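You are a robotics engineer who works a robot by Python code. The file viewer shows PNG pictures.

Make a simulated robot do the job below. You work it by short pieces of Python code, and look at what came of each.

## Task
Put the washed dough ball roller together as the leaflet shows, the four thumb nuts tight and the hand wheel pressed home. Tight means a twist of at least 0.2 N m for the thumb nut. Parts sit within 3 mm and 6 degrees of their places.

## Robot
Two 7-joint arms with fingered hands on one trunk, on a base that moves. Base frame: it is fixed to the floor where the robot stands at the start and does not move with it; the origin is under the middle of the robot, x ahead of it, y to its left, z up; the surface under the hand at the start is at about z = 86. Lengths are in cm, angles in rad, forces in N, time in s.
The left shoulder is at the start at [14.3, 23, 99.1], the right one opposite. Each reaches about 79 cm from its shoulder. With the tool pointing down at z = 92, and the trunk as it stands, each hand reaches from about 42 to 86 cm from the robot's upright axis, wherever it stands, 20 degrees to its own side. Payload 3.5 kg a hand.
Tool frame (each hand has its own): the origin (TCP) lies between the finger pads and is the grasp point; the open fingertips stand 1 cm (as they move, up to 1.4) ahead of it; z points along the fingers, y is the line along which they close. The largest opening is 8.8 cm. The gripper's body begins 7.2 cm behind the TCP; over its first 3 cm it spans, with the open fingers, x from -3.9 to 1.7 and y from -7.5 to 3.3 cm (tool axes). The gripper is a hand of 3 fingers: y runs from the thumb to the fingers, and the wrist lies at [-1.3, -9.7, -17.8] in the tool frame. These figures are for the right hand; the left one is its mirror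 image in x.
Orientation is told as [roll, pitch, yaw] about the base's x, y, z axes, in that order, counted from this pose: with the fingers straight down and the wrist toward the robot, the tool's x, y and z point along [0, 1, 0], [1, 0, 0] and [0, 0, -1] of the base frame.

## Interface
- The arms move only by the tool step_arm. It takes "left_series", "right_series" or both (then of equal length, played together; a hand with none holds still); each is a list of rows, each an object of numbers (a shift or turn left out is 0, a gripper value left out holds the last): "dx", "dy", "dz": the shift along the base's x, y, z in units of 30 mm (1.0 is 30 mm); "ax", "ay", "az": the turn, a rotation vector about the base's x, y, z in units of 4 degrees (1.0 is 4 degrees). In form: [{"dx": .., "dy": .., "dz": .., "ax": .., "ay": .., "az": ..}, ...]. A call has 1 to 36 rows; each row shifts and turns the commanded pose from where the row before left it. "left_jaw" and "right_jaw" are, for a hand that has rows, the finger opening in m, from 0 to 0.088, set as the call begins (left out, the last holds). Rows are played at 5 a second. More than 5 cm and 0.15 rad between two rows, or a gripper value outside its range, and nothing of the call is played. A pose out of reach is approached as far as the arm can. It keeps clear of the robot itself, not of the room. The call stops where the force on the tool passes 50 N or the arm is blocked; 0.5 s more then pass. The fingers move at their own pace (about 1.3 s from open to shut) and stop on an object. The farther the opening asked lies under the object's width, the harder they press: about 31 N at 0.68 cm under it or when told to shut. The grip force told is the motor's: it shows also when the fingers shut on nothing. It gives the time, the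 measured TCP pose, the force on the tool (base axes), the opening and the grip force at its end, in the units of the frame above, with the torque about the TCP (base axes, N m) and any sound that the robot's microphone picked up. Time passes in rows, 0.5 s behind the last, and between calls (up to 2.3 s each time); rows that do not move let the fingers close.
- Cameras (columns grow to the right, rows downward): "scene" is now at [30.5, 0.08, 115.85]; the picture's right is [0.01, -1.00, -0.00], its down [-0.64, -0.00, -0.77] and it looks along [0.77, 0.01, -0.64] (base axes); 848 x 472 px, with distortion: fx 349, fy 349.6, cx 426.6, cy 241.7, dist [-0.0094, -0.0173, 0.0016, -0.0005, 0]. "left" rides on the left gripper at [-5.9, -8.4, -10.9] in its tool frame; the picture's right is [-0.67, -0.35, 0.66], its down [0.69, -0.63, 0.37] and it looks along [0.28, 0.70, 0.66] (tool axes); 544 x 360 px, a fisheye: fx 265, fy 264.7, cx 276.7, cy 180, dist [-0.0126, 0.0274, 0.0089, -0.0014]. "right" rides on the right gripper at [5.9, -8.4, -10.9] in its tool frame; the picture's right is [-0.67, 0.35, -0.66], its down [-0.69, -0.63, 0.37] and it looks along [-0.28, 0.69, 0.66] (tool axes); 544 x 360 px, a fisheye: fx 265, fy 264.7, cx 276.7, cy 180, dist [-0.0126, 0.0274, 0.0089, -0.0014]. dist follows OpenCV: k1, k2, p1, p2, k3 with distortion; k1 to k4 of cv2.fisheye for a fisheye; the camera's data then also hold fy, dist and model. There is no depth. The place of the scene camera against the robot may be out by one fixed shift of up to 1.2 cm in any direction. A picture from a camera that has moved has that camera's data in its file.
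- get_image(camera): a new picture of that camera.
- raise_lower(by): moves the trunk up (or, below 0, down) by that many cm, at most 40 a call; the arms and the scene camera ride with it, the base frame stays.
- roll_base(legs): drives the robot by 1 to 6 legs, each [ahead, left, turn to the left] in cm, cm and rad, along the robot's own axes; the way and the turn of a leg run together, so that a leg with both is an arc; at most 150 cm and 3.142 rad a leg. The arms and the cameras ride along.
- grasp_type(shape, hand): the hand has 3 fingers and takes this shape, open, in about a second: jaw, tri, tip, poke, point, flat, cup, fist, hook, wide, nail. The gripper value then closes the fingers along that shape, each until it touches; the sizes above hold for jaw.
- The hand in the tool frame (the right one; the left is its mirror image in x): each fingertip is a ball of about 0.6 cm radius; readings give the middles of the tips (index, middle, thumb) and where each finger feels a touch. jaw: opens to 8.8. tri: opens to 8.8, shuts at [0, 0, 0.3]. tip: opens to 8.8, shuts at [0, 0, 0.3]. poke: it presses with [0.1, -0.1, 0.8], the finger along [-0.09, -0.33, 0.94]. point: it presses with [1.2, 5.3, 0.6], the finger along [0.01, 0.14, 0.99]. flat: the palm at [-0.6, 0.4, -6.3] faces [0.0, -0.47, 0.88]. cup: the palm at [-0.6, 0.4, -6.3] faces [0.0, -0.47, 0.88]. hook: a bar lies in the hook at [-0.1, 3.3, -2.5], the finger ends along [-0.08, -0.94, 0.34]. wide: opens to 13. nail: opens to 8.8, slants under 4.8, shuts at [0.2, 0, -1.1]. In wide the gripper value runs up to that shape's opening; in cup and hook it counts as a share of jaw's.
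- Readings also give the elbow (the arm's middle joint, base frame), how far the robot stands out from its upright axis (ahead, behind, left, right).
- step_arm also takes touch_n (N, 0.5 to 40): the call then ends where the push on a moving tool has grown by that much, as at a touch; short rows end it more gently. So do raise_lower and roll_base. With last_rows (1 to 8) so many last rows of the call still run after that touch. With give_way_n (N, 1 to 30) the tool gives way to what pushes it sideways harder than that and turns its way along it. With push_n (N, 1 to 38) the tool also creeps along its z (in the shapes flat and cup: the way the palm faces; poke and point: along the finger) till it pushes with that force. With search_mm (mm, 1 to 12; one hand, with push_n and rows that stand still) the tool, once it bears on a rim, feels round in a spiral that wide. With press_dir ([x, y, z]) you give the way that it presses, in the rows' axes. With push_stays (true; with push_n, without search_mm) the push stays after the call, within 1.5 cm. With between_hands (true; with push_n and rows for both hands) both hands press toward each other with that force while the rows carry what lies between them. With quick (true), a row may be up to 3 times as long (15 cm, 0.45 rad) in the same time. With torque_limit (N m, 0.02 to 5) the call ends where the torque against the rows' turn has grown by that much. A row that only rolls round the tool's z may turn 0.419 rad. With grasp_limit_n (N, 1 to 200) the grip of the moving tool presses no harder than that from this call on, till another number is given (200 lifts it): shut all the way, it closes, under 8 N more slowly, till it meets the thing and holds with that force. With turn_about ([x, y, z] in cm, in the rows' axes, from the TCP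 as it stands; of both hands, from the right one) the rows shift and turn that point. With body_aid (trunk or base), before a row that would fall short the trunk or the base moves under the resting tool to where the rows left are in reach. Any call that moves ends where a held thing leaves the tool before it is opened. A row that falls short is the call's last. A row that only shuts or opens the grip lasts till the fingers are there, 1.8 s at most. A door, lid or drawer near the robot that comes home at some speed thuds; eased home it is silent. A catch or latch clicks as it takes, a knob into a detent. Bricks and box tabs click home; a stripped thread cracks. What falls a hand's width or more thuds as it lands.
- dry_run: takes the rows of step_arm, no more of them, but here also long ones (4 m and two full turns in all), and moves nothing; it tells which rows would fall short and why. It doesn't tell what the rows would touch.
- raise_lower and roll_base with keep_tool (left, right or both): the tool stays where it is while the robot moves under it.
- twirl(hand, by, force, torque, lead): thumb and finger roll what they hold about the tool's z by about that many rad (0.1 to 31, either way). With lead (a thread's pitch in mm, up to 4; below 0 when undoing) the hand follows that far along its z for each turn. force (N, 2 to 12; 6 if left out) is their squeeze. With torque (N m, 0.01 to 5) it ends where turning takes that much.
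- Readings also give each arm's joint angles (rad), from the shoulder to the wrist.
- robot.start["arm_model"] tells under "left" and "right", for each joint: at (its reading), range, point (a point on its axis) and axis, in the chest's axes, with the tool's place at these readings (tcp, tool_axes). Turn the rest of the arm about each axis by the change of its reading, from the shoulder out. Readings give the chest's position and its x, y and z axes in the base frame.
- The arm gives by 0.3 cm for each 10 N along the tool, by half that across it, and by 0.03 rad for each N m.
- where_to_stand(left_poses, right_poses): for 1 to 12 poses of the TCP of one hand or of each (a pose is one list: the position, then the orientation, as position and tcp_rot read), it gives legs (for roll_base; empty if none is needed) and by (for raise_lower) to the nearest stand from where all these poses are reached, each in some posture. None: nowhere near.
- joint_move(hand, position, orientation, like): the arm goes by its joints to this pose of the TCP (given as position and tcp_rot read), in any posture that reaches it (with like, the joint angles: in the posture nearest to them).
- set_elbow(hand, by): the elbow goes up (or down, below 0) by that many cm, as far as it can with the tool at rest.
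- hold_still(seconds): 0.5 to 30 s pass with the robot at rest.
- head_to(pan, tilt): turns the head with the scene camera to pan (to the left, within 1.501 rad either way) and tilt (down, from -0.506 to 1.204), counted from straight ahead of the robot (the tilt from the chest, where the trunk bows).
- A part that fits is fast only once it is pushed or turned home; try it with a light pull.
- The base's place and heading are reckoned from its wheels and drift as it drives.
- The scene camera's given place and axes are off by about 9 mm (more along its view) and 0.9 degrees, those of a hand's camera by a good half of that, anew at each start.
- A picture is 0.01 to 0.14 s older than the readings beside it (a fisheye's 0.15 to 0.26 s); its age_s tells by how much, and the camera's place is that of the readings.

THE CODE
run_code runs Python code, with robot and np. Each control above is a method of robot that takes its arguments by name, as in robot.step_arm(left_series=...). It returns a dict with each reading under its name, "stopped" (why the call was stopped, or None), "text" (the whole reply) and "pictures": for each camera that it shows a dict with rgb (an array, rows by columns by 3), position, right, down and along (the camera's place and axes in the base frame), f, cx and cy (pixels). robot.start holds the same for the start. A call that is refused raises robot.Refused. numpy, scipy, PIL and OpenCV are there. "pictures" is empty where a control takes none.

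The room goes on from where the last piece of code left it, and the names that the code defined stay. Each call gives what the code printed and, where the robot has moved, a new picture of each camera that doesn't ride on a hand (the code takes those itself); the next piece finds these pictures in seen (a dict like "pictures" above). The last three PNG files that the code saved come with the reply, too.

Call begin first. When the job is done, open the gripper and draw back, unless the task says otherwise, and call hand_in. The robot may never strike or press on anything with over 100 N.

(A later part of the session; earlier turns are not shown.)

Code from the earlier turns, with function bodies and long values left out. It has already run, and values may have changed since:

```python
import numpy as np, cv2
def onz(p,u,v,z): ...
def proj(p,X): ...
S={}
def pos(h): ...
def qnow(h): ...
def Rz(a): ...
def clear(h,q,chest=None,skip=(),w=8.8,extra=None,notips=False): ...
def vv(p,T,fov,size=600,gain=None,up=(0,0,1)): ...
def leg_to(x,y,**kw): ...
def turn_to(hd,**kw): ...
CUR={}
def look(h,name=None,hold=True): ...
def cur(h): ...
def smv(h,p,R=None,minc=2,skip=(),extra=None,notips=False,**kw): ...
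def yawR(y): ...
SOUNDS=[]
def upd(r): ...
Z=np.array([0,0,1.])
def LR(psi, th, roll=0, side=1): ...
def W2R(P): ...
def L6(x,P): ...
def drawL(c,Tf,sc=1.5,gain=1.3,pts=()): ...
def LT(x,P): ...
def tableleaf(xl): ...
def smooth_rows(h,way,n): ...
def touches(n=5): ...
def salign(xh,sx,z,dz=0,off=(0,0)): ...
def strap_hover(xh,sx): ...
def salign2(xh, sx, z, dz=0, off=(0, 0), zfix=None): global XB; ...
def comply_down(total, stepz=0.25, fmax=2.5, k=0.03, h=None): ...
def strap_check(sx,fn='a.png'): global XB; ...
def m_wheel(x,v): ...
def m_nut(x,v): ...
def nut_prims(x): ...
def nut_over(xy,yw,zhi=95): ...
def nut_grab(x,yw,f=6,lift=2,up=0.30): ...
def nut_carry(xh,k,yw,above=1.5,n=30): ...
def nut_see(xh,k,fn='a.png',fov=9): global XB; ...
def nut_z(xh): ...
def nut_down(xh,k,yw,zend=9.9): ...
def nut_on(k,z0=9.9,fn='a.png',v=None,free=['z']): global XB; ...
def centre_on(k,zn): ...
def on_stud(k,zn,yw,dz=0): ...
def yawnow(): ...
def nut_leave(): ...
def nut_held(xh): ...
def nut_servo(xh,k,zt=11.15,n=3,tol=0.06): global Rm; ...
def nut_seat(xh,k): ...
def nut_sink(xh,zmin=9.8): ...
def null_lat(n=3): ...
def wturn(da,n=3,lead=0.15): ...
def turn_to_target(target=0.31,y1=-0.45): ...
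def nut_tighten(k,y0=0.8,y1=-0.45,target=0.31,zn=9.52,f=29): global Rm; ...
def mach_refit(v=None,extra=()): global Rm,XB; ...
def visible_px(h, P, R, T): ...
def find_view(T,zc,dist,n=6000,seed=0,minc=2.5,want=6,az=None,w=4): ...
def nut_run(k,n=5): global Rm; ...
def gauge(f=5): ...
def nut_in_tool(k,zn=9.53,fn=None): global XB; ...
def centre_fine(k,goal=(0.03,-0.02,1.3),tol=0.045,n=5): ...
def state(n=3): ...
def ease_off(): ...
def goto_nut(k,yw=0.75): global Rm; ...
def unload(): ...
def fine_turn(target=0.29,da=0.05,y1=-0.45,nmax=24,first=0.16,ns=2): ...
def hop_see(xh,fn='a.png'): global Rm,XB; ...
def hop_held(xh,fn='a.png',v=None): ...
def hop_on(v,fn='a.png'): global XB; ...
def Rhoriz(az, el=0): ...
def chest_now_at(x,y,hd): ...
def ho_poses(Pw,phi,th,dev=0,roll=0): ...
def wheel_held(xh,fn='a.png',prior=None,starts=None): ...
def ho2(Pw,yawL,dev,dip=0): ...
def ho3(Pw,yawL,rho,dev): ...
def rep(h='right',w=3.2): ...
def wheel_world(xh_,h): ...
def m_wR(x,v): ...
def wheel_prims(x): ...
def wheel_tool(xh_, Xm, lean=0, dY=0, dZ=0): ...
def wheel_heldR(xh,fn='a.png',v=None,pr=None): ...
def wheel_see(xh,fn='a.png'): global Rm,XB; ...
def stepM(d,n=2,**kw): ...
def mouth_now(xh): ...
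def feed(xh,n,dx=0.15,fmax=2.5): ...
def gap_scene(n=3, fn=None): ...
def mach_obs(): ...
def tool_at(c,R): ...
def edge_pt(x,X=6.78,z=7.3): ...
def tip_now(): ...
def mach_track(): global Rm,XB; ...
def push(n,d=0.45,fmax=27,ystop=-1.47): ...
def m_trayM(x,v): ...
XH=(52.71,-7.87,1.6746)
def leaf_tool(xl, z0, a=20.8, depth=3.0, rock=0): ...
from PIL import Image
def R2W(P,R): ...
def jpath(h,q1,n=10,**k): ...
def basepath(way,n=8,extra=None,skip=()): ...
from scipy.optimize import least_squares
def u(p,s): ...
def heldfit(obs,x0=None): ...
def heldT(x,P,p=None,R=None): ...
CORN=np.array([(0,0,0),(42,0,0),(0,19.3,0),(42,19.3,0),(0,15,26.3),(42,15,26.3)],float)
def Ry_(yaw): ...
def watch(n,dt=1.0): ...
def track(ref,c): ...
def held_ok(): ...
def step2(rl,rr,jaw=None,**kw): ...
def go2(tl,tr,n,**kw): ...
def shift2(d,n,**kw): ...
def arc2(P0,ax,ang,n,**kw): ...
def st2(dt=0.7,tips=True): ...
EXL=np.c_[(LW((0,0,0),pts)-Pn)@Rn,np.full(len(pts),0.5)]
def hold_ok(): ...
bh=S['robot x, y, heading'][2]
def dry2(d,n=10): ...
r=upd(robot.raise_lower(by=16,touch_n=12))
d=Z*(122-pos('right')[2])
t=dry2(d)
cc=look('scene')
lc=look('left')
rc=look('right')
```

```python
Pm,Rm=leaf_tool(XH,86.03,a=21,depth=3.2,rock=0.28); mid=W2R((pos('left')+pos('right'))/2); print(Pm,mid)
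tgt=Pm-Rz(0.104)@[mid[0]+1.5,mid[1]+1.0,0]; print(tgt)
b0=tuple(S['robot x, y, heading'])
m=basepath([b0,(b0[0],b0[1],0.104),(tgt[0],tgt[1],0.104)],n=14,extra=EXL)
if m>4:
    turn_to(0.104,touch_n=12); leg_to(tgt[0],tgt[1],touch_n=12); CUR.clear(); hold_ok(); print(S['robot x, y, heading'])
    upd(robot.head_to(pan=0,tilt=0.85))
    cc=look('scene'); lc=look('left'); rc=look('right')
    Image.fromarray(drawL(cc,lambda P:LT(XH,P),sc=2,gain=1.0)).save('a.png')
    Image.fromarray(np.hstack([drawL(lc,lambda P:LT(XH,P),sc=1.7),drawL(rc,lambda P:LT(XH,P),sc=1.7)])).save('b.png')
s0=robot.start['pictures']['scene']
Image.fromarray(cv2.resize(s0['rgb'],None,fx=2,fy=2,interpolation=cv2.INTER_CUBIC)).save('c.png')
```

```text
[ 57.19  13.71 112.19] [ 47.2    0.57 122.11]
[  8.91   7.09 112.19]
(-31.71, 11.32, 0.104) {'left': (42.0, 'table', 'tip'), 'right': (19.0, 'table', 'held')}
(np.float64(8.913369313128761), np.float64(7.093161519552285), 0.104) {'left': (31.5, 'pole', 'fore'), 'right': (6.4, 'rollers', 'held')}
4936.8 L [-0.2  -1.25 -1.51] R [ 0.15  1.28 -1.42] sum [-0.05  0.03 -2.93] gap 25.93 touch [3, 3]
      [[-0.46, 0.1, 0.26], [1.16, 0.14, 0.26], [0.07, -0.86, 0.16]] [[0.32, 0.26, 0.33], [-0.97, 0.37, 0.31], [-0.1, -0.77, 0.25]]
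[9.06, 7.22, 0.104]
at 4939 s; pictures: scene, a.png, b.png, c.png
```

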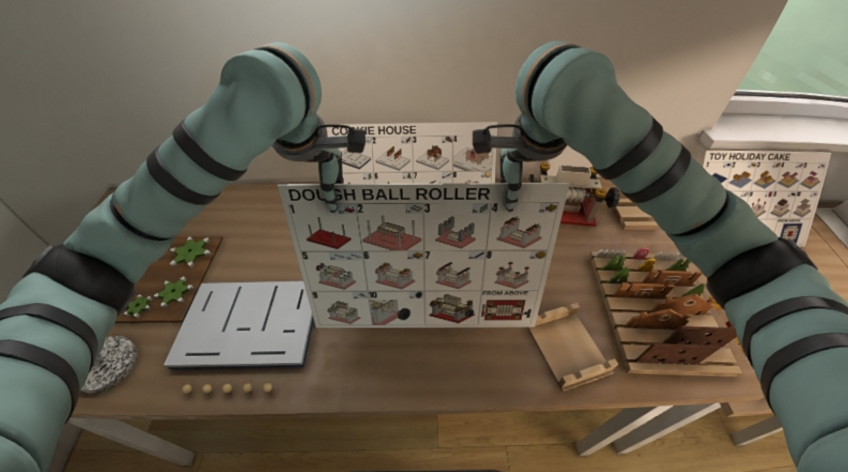

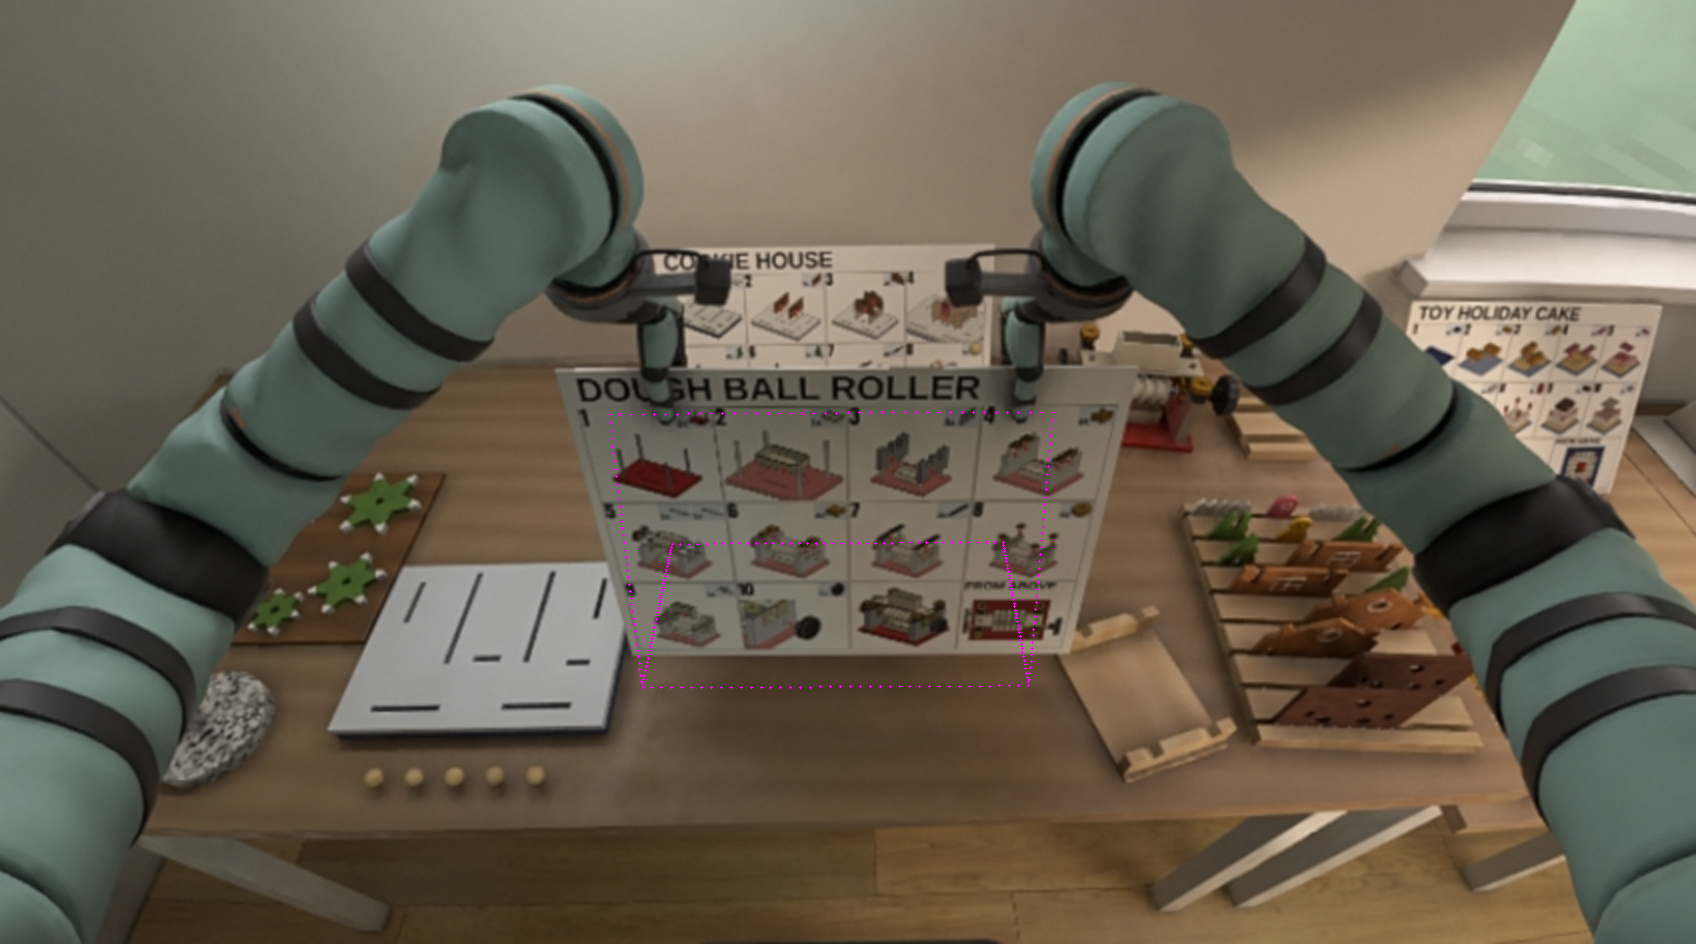

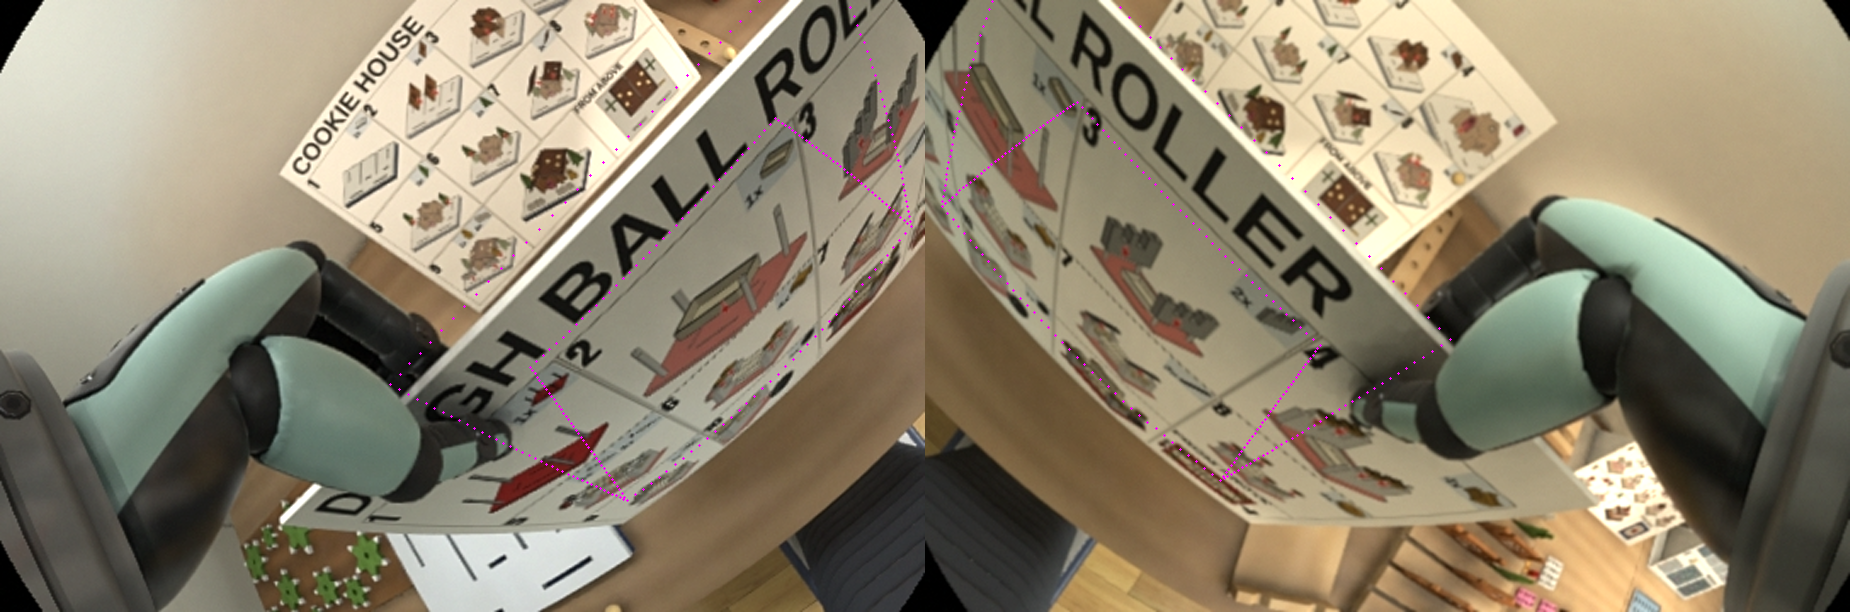

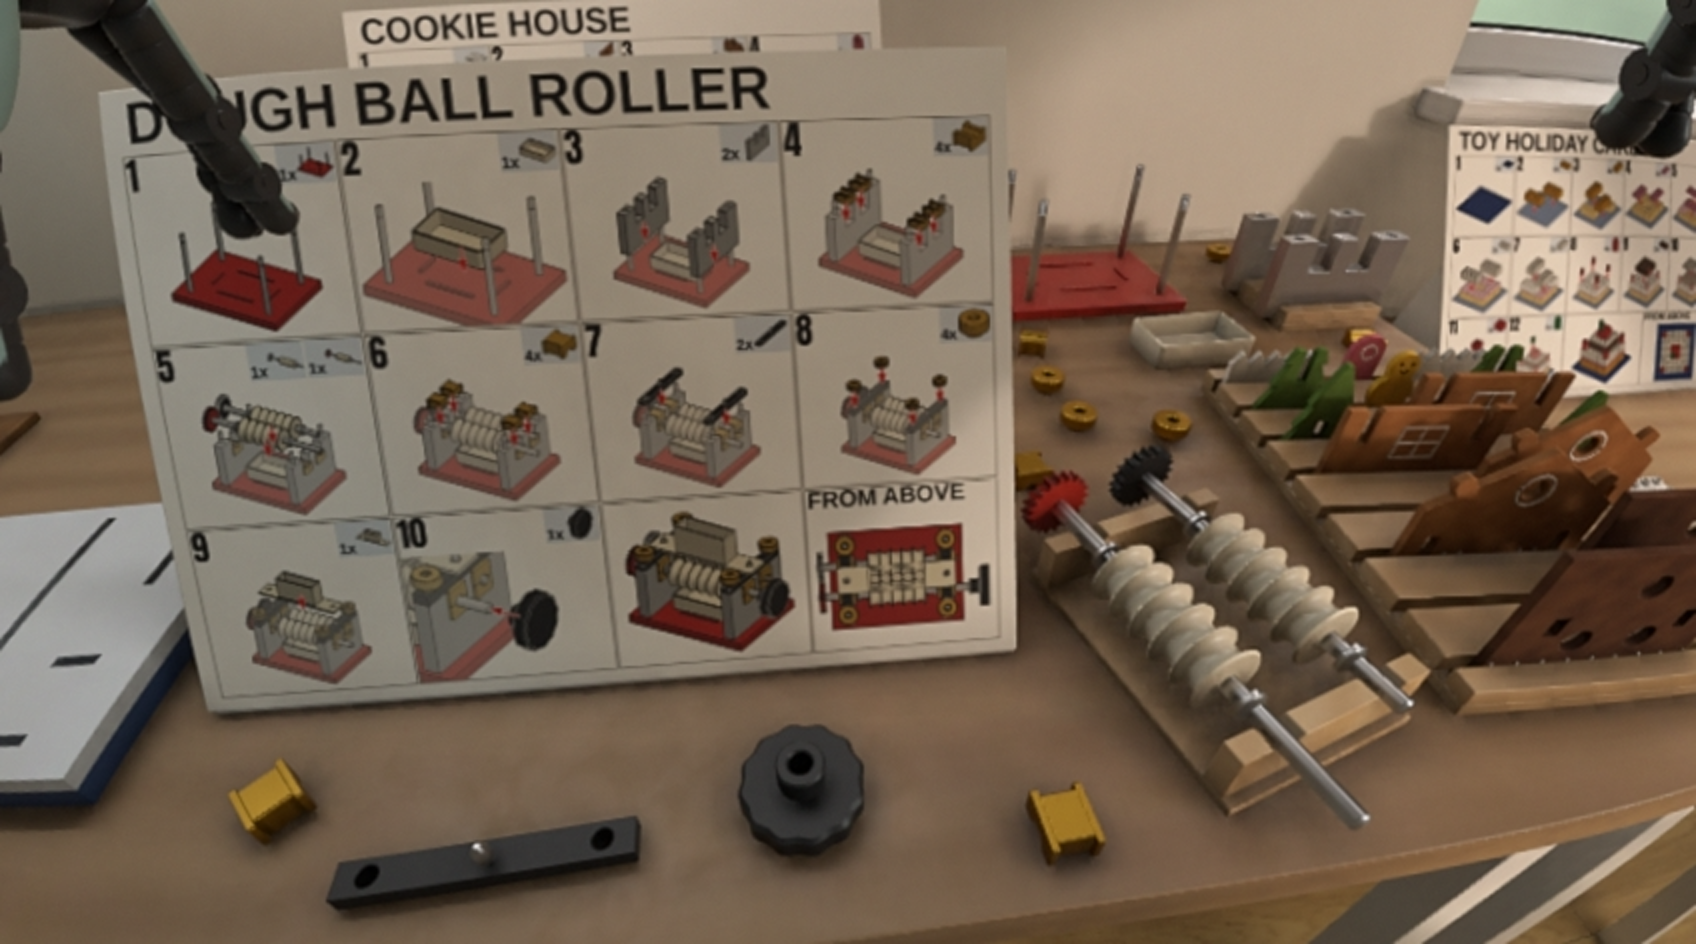

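```python
def on(c,uv,z=86.03): 
    a=u(uv,2); return onz(c,a[0],a[1],z)
A0=np.array([on(s0,p_) for p_ in [(97,804),(1228,814),(1035,582),(1461,715)]])
A1=np.array([on(cc,p_) for p_ in [(607,736),(1127,782),(1056,657),(1253,746)]])
print(A0,A1,sep='\n')
f=lambda x:((A0@Rz(x[2]).T)[:,:2]+x[:2]-A1[:,:2]).ravel()
r=least_squares(f,[0,0,0]); D=r.x; print('D',D,r.fun.round(1))
H0=np.array([on(s0,(1016,651)),on(s0,(213,714))]); print('start leaflet',H0,np.linalg.norm(H0[1]-H0[0]))
H1=(H0@Rz(D[2]).T)+[D[0],D[1],0]; print('now',H1,'XH says',LT(XH,[(0,0,0),(42,0,0)]))
obs=[((42,0,0),(633,656)),((0,0,0),(1070,653)),((42,15,26.3),(557,369)),((0,15,26.3),(1137,366))]
pm=(pos('left')+pos('right'))/2
r=least_squares(lambda x:np.concatenate([(proj(cc,L6(x,P))[0]-u(uv,2)) for P,uv in obs]),[51,-9,96,1.67,0,-0.28]); x6=r.x; print(x6,r.fun.round(1))
print('held (scene)',L6(x6,CORN)); print('grip mid in leaf',(pm-x6[:3])@LR(*x6[3:]))
```

```text
[[ 43.97  34.15  86.03]
 [ 44.39 -15.79  86.03]
 [ 57.66 -10.04  86.03]
 [ 49.03 -29.22  86.03]]
[[ 42.77  35.89  86.03]
 [ 43.34 -16.99  86.03]
 [ 56.4  -11.16  86.03]
 [ 48.19 -30.51  86.03]]
D [-1.08 -0.39 -0.  ] [ 0.2 -2.2 -0.1  0.7  0.2  0.6 -0.3  0.8]
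start leaflet [[52.86 -8.13 86.03]
 [48.77 31.61 86.03]] 39.947596995599945
now [[51.78 -8.6  86.03]
 [47.74 31.14 86.03]] XH says [[52.71 -7.87 86.03]
 [48.36 33.9  86.03]]
[51.45 -9.82 95.88  1.67  0.   -0.27] [ 0.6  0.1 -0.9  0.4 -0.1  0.1  0.3 -0.4]
held (scene) [[ 51.45  -9.82  95.88]
 [ 47.18  31.97  95.73]
 [ 69.93  -7.91 101.08]
 [ 65.66  33.88 100.93]
 [ 58.75  -8.96 125.25]
 [ 54.48  32.82 125.1 ]]
grip mid in leaf [21.48 13.83 23.39]
at 4939 s; pictures: none, as the robot has not moved
```

```python
shift2(np.array([0.5,1.0,-7.5]),20,touch_n=6); hold_ok(); rep('left'); rep('right')
cc=look('scene'); lc=look('left'); rc=look('right')
Image.fromarray(cv2.resize(cc['rgb'],None,fx=2,fy=2,interpolation=cv2.INTER_CUBIC)).save('a.png')
Image.fromarray(np.hstack([cv2.resize(c['rgb'],None,fx=1.7,fy=1.7,interpolation=cv2.INTER_CUBIC) for c in (lc,rc)])).save('b.png')
```

```text
4944.3 L [-0.6  -0.36 -1.52] R [ 0.27  0.27 -1.65] sum [-0.33 -0.09 -3.17] gap 25.95 touch [3, 3]
      [[-0.46, 0.1, 0.26], [1.16, 0.14, 0.26], [0.01, -0.93, 0.21]] [[0.32, 0.26, 0.33], [-0.97, 0.37, 0.31], [-0.1, -0.77, 0.25]]
[ 55.31  26.34 114.4 ] [ 0.83  0.56 -0.55  1.8   1.52 -2.29  1.68] [31.34, 44.77, 121.96] (27.5, 'table', 'tip')
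[ 57.75   0.5  114.42] [ 0.86  0.52 -0.59  1.79  1.53 -2.32  1.75] [38.99, -23.67, 122.24] (22.3, 'rack', 'fore')
at 4946 s; pictures: scene, a.png, b.png
```

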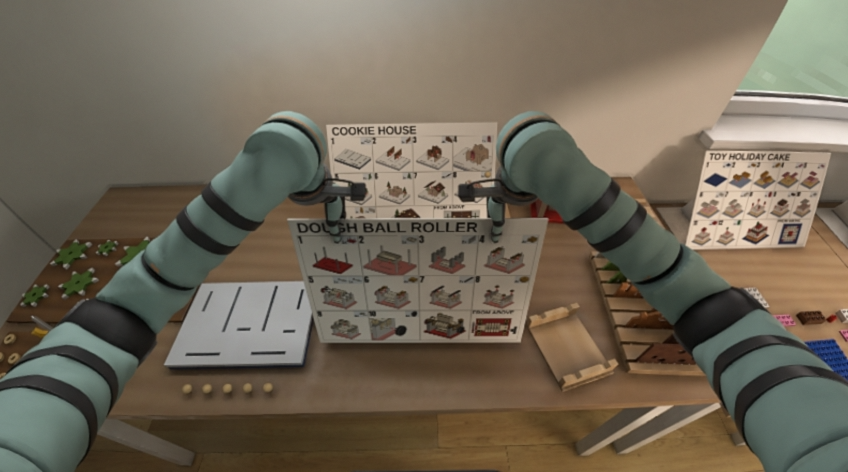

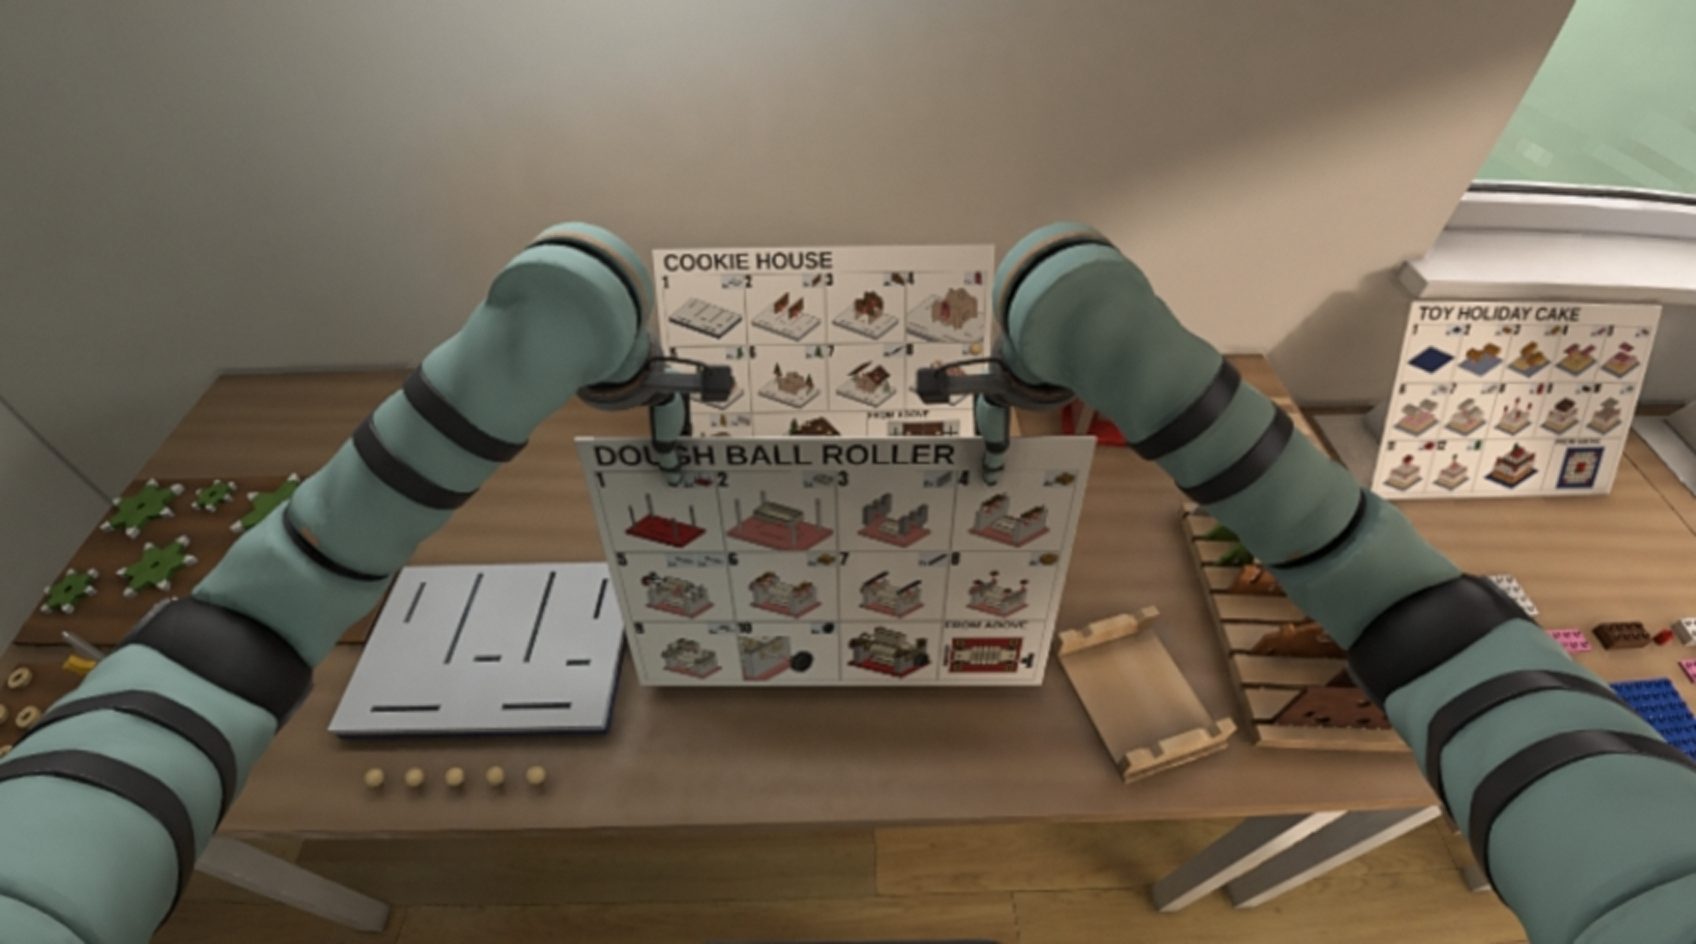

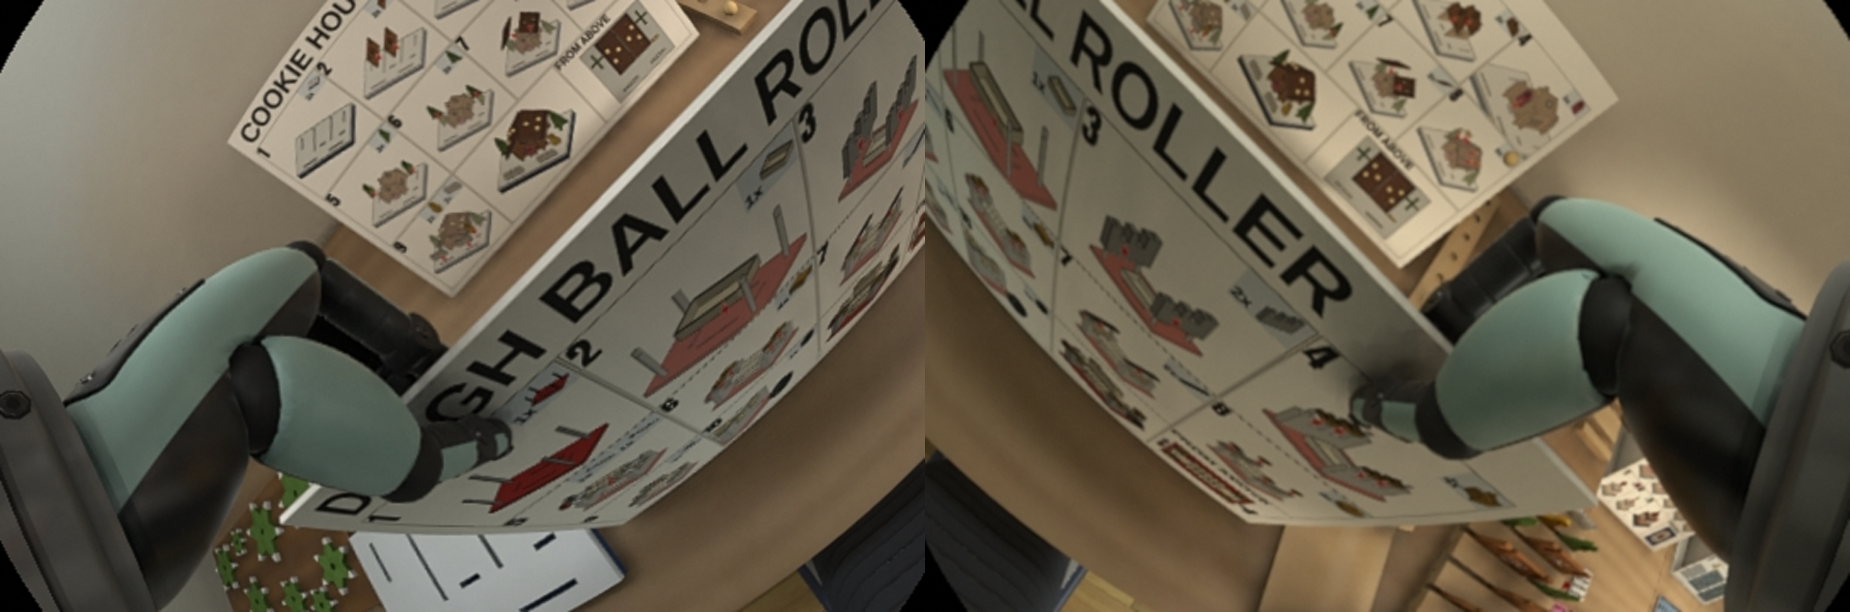

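```python
shift2(Z*-1.7,8,touch_n=4)
for k in range(12):
    F=st2(0.8,tips=False); print('   z',cur('right')[0][2].round(2))
    if F[2]>-1.4: break
    shift2(Z*-0.15,1)
pl,pr=cur('left')[0],cur('right')[0]; A=pl-pr; A[2]=0; A/=np.linalg.norm(A); nB=np.cross(A,Z); pm=(pl+pr)/2
P0=pm-nB*6.7; P0[2]=86.03; print(A,nB,P0)
for k,ang in enumerate((0.13,0.11,0.012,0.012,0.012,0.012,0.012,0.012)):
    r=arc2(P0,A,ang,8 if ang>0.05 else 2,touch_n=6)
    F=st2(0.8,tips=False); print('   ',pos('left'),pos('right'),S['right_tcp_rot'])
    if r['stopped'] or (k>=1 and F[2]>0.5 and pos('right')[2]<109.9): break
```

```text
4948.5 L [-0.14 -0.59 -1.1 ] R [-0.04  0.52 -1.57] sum [-0.18 -0.07 -2.67] gap 25.89 touch [3, 3]
   z 112.78
4949.9 L [-0.17  0.1  -1.26] R [ 0.22 -0.1  -1.39] sum [ 0.05  0.   -2.65] gap 25.95 touch [3, 3]
   z 112.63
4951.2 L [-0.46  0.19 -1.26] R [ 0.31  0.03 -1.28] sum [-0.15  0.22 -2.54] gap 26.11 touch [3, 3]
   z 112.48
4952.6 L [-0.05  1.42  0.08] R [ 0.24 -1.19 -1.75] sum [ 0.19  0.23 -1.67] gap 25.84 touch [3, 3]
   z 112.33
4954.0 L [0.39 0.31 0.71] R [ 0.2  -0.7  -1.93] sum [ 0.59 -0.39 -1.22] gap 25.87 touch [3, 3]
   z 112.18
[-0.09  1.    0.  ] [ 1.    0.09 -0.  ] [49.83 12.81 86.03]
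4957.0 L [ 0.42 -1.07  0.36] R [ 0.25  0.63 -0.96] sum [ 0.67 -0.44 -0.6 ] gap 25.99 touch [3, 3]
    [ 58.8   26.63 111.13] [ 61.13   0.74 111.22] [-0.004, 0.376, 0.098]
4960.1 L [ 0.22 -1.84 -0.04] R [ 0.57  1.02 -1.42] sum [ 0.79 -0.82 -1.46] gap 25.91 touch [3, 3]
    [ 61.45  26.82 109.85] [ 63.55   1.   109.91] [0.005, 0.486, 0.104]
4961.8 L [ 0.42 -3.16  1.08] R [-0.58  3.16 -1.73] sum [-0.16  0.   -0.65] gap 25.83 touch [3, 3]
    [ 61.77  26.71 109.6 ] [ 63.98   0.98 109.88] [0.006, 0.499, 0.104]
4964.2 L [ 0.03  0.23 -0.22] R [ 0.09  0.66 -1.28] sum [ 0.12  0.89 -1.5 ] gap 25.74 touch [3, 3]
    [ 61.83  26.76 109.52] [ 64.26   1.13 109.54] [0.004, 0.507, 0.101]
4966.0 L [-1.68  1.44  2.53] R [-0.65 -1.3   1.06] sum [-2.33  0.14  3.59] gap 26.11 touch [3, 3]
    [ 62.13  26.98 109.44] [ 64.49   0.98 109.62] [0.005, 0.518, 0.098]
at 4966 s; pictures: scene
```

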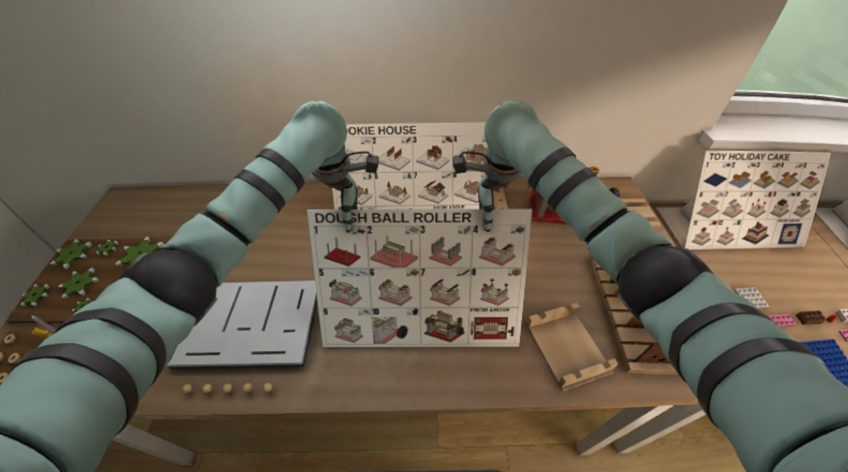

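```python
step2([{}]*5,[{}]*5,jaw=5.0,grasp_limit_n=200); st2()
up=-cur('right')[1][:,2]
shift2(up*8.5,14,touch_n=3); st2()
shift2(Z*6,10,touch_n=3); st2(); rep('left'); rep('right')
XH2=(52.0,-8.75,1.673); tableleaf(XH2)
cc=look('scene'); lc=look('left'); rc=look('right')
Image.fromarray(drawL(cc,lambda P:LT(XH2,P),sc=2,gain=1.0)).save('a.png')
Image.fromarray(np.hstack([cv2.resize(c['rgb'],None,fx=1.7,fy=1.7,interpolation=cv2.INTER_CUBIC) for c in (lc,rc)])).save('b.png')
```

```text
4969.3 L [-0.13  0.15  0.15] R [ 0.07 -0.07  0.02] sum [-0.06  0.08  0.17] gap 26.05 touch [0, 0]
      [[-0.53, 3.01, 0.32], [0.9, 3.06, 0.25], [-0.03, -3.15, 0.24]] [[0.57, 3.14, 0.31], [-0.95, 3.06, 0.36], [0.02, -3.29, 0.21]]
4974.9 L [-0.18  0.34 -0.16] R [-0.17  0.15  0.2 ] sum [-0.35  0.49  0.04] gap 26.0 touch [0, 0]
      [[-0.53, 3.01, 0.32], [0.9, 3.06, 0.25], [-0.03, -3.15, 0.24]] [[0.57, 3.14, 0.31], [-0.95, 3.06, 0.36], [0.02, -3.29, 0.21]]
4978.8 L [-0.18  0.2  -0.05] R [0.08 0.12 0.23] sum [-0.1   0.32  0.18] gap 26.12 touch [0, 0]
      [[-0.53, 3.01, 0.32], [0.9, 3.06, 0.25], [-0.03, -3.15, 0.24]] [[0.57, 3.14, 0.31], [-0.95, 3.06, 0.36], [0.02, -3.29, 0.21]]
[ 66.45  27.34 122.79] [ 1.39  0.34 -0.46  0.71  1.58 -2.27  1.22] [39.34, 34.64, 135.31] (25.2, 'leaf2', 'hand')
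[ 68.81   1.33 122.84] [ 1.38  0.31 -0.46  0.74  1.59 -2.28  1.27] [44.44, -12.83, 135.37] (25.9, 'leaf2', 'hand')
at 4980 s; pictures: scene, a.png, b.png
```

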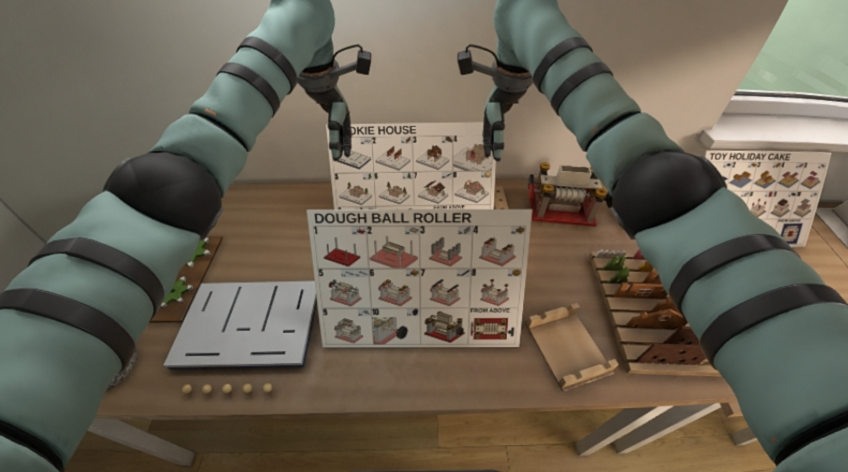

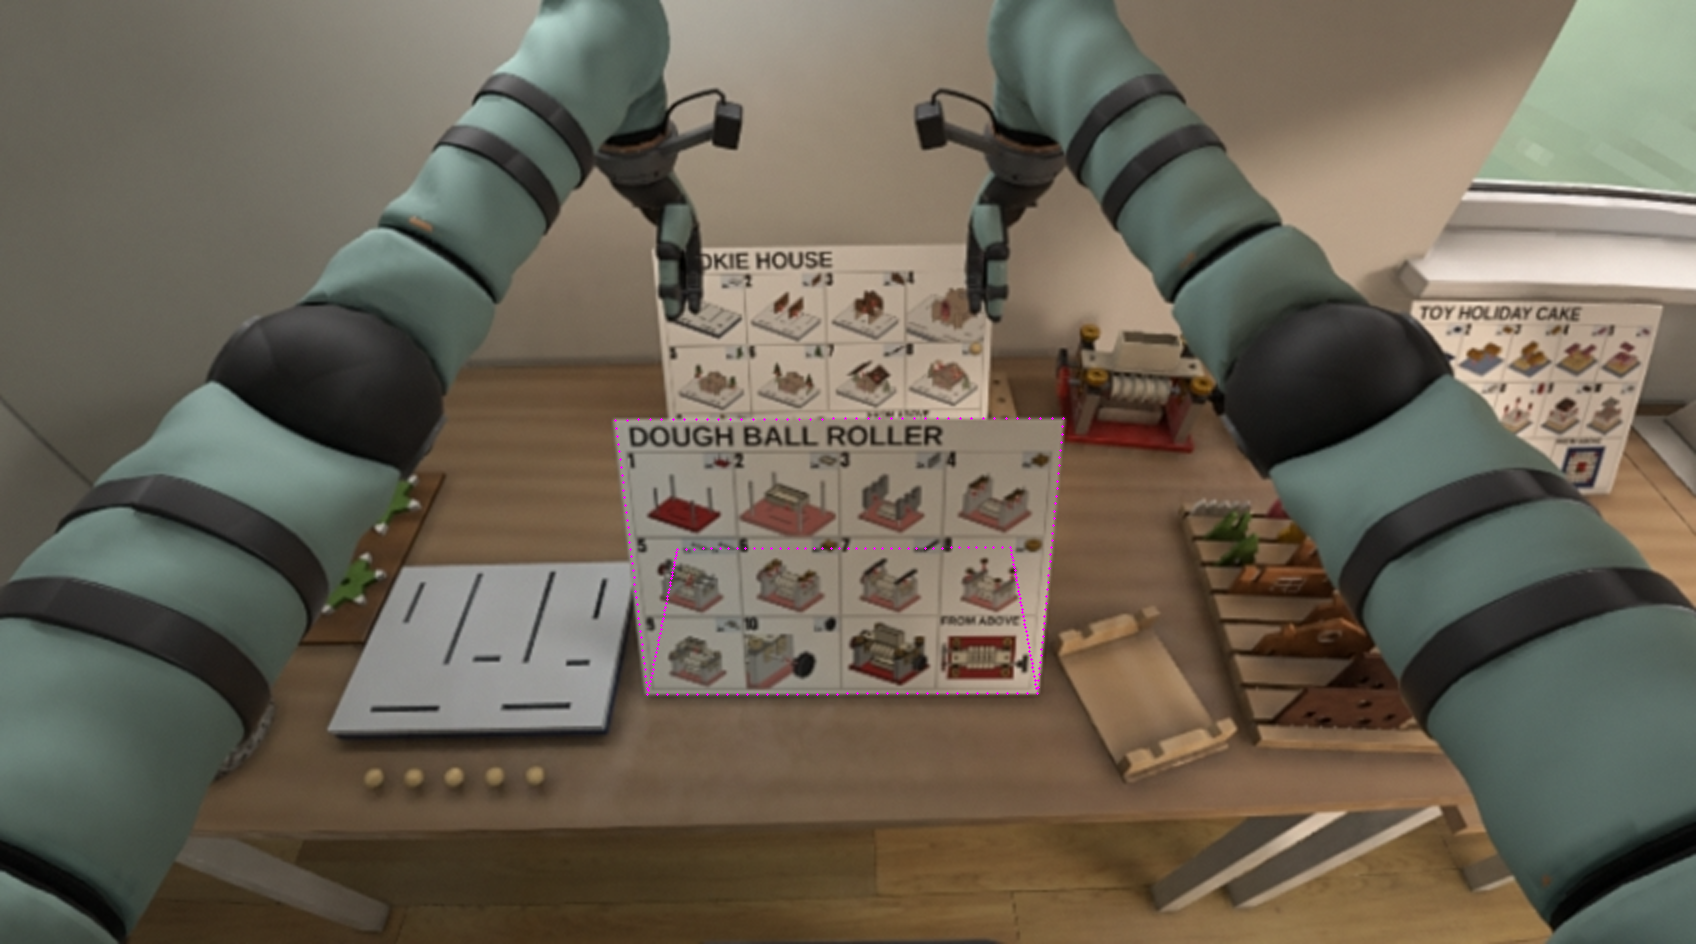

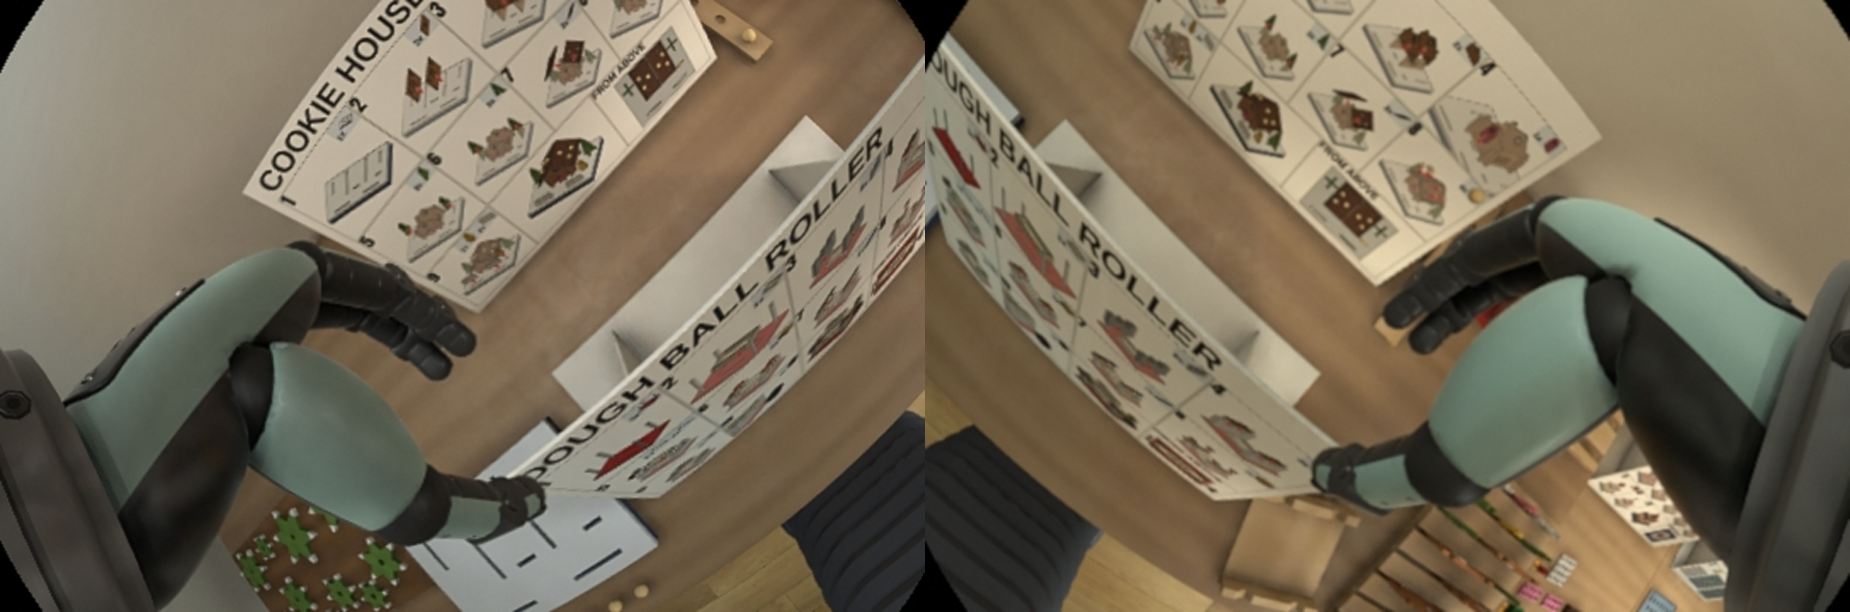

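```python
smv('left',*R2W((42,24,122),(0,0,0)),minc=4,jaw=8.0); rep('left')
smv('right',np.array([72,-30,122.]),yawR(0.0),minc=4,jaw=8.0); rep('right')
rc=look('right'); 
Vr=vv(rc,(96.85,-23.2,94),36,750)
smv('right',*R2W((42,-30,122),(0,0,0)),minc=4); rep('right')
upd(robot.head_to(pan=-0.35,tilt=0.7)); cc=look('scene')
Vs=vv(cc,(96.85,-23.2,94),36,750)
Image.fromarray(np.hstack([Vr['rgb'],Vs['rgb']])).save('a.png')
Image.fromarray(cv2.resize(cc['rgb'],None,fx=2,fy=2,interpolation=cv2.INTER_CUBIC)).save('b.png')
print(SOUNDS)
```

```text
l p [48.2, 35.49, 122.02] r [-0.005, 0.003, 0.106] F [0.2, -0.4, 0.1] T [0.04, 0.0, -0.01] w 8.03 g 0.1 
[ 48.2   35.49 122.02] [ 0.6   0.84 -0.22  2.28  1.67 -2.38  1.71] [23.41, 52.91, 122.35] (15.1, 'fsheet', 'tip')
 r p [71.82, -29.94, 122.07] r [0.003, 0.004, -0.001] F [0.6, -0.2, 0.6] T [-0.03, -0.02, 0.01] w 8.02 g 0.0 
[ 71.82 -29.94 122.07] [ 0.81  0.88 -0.09  1.3   1.31 -1.76  0.72] [36.54, -34.19, 127.34] (24.4, 'fsheet', 'tip')
 r p [54.09, -18.17, 122.13] r [-0.003, -0.004, 0.103] F [-0.2, 0.6, 0.2] T [0.02, -0.03, -0.03] w 8.02 g 0.1 
[ 54.09 -18.17 122.13] [ 0.48  1.05 -0.12  2.23  1.62 -2.06  1.45] [28.78, -39.7, 125.62] (17.5, 'fsheet', 'tip')
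[(842.2, 'heard: thud, thud'), (846.9, 'heard: thud'), (4426.3, 'heard: snap')]
at 4996 s; pictures: scene, a.png, b.png
```

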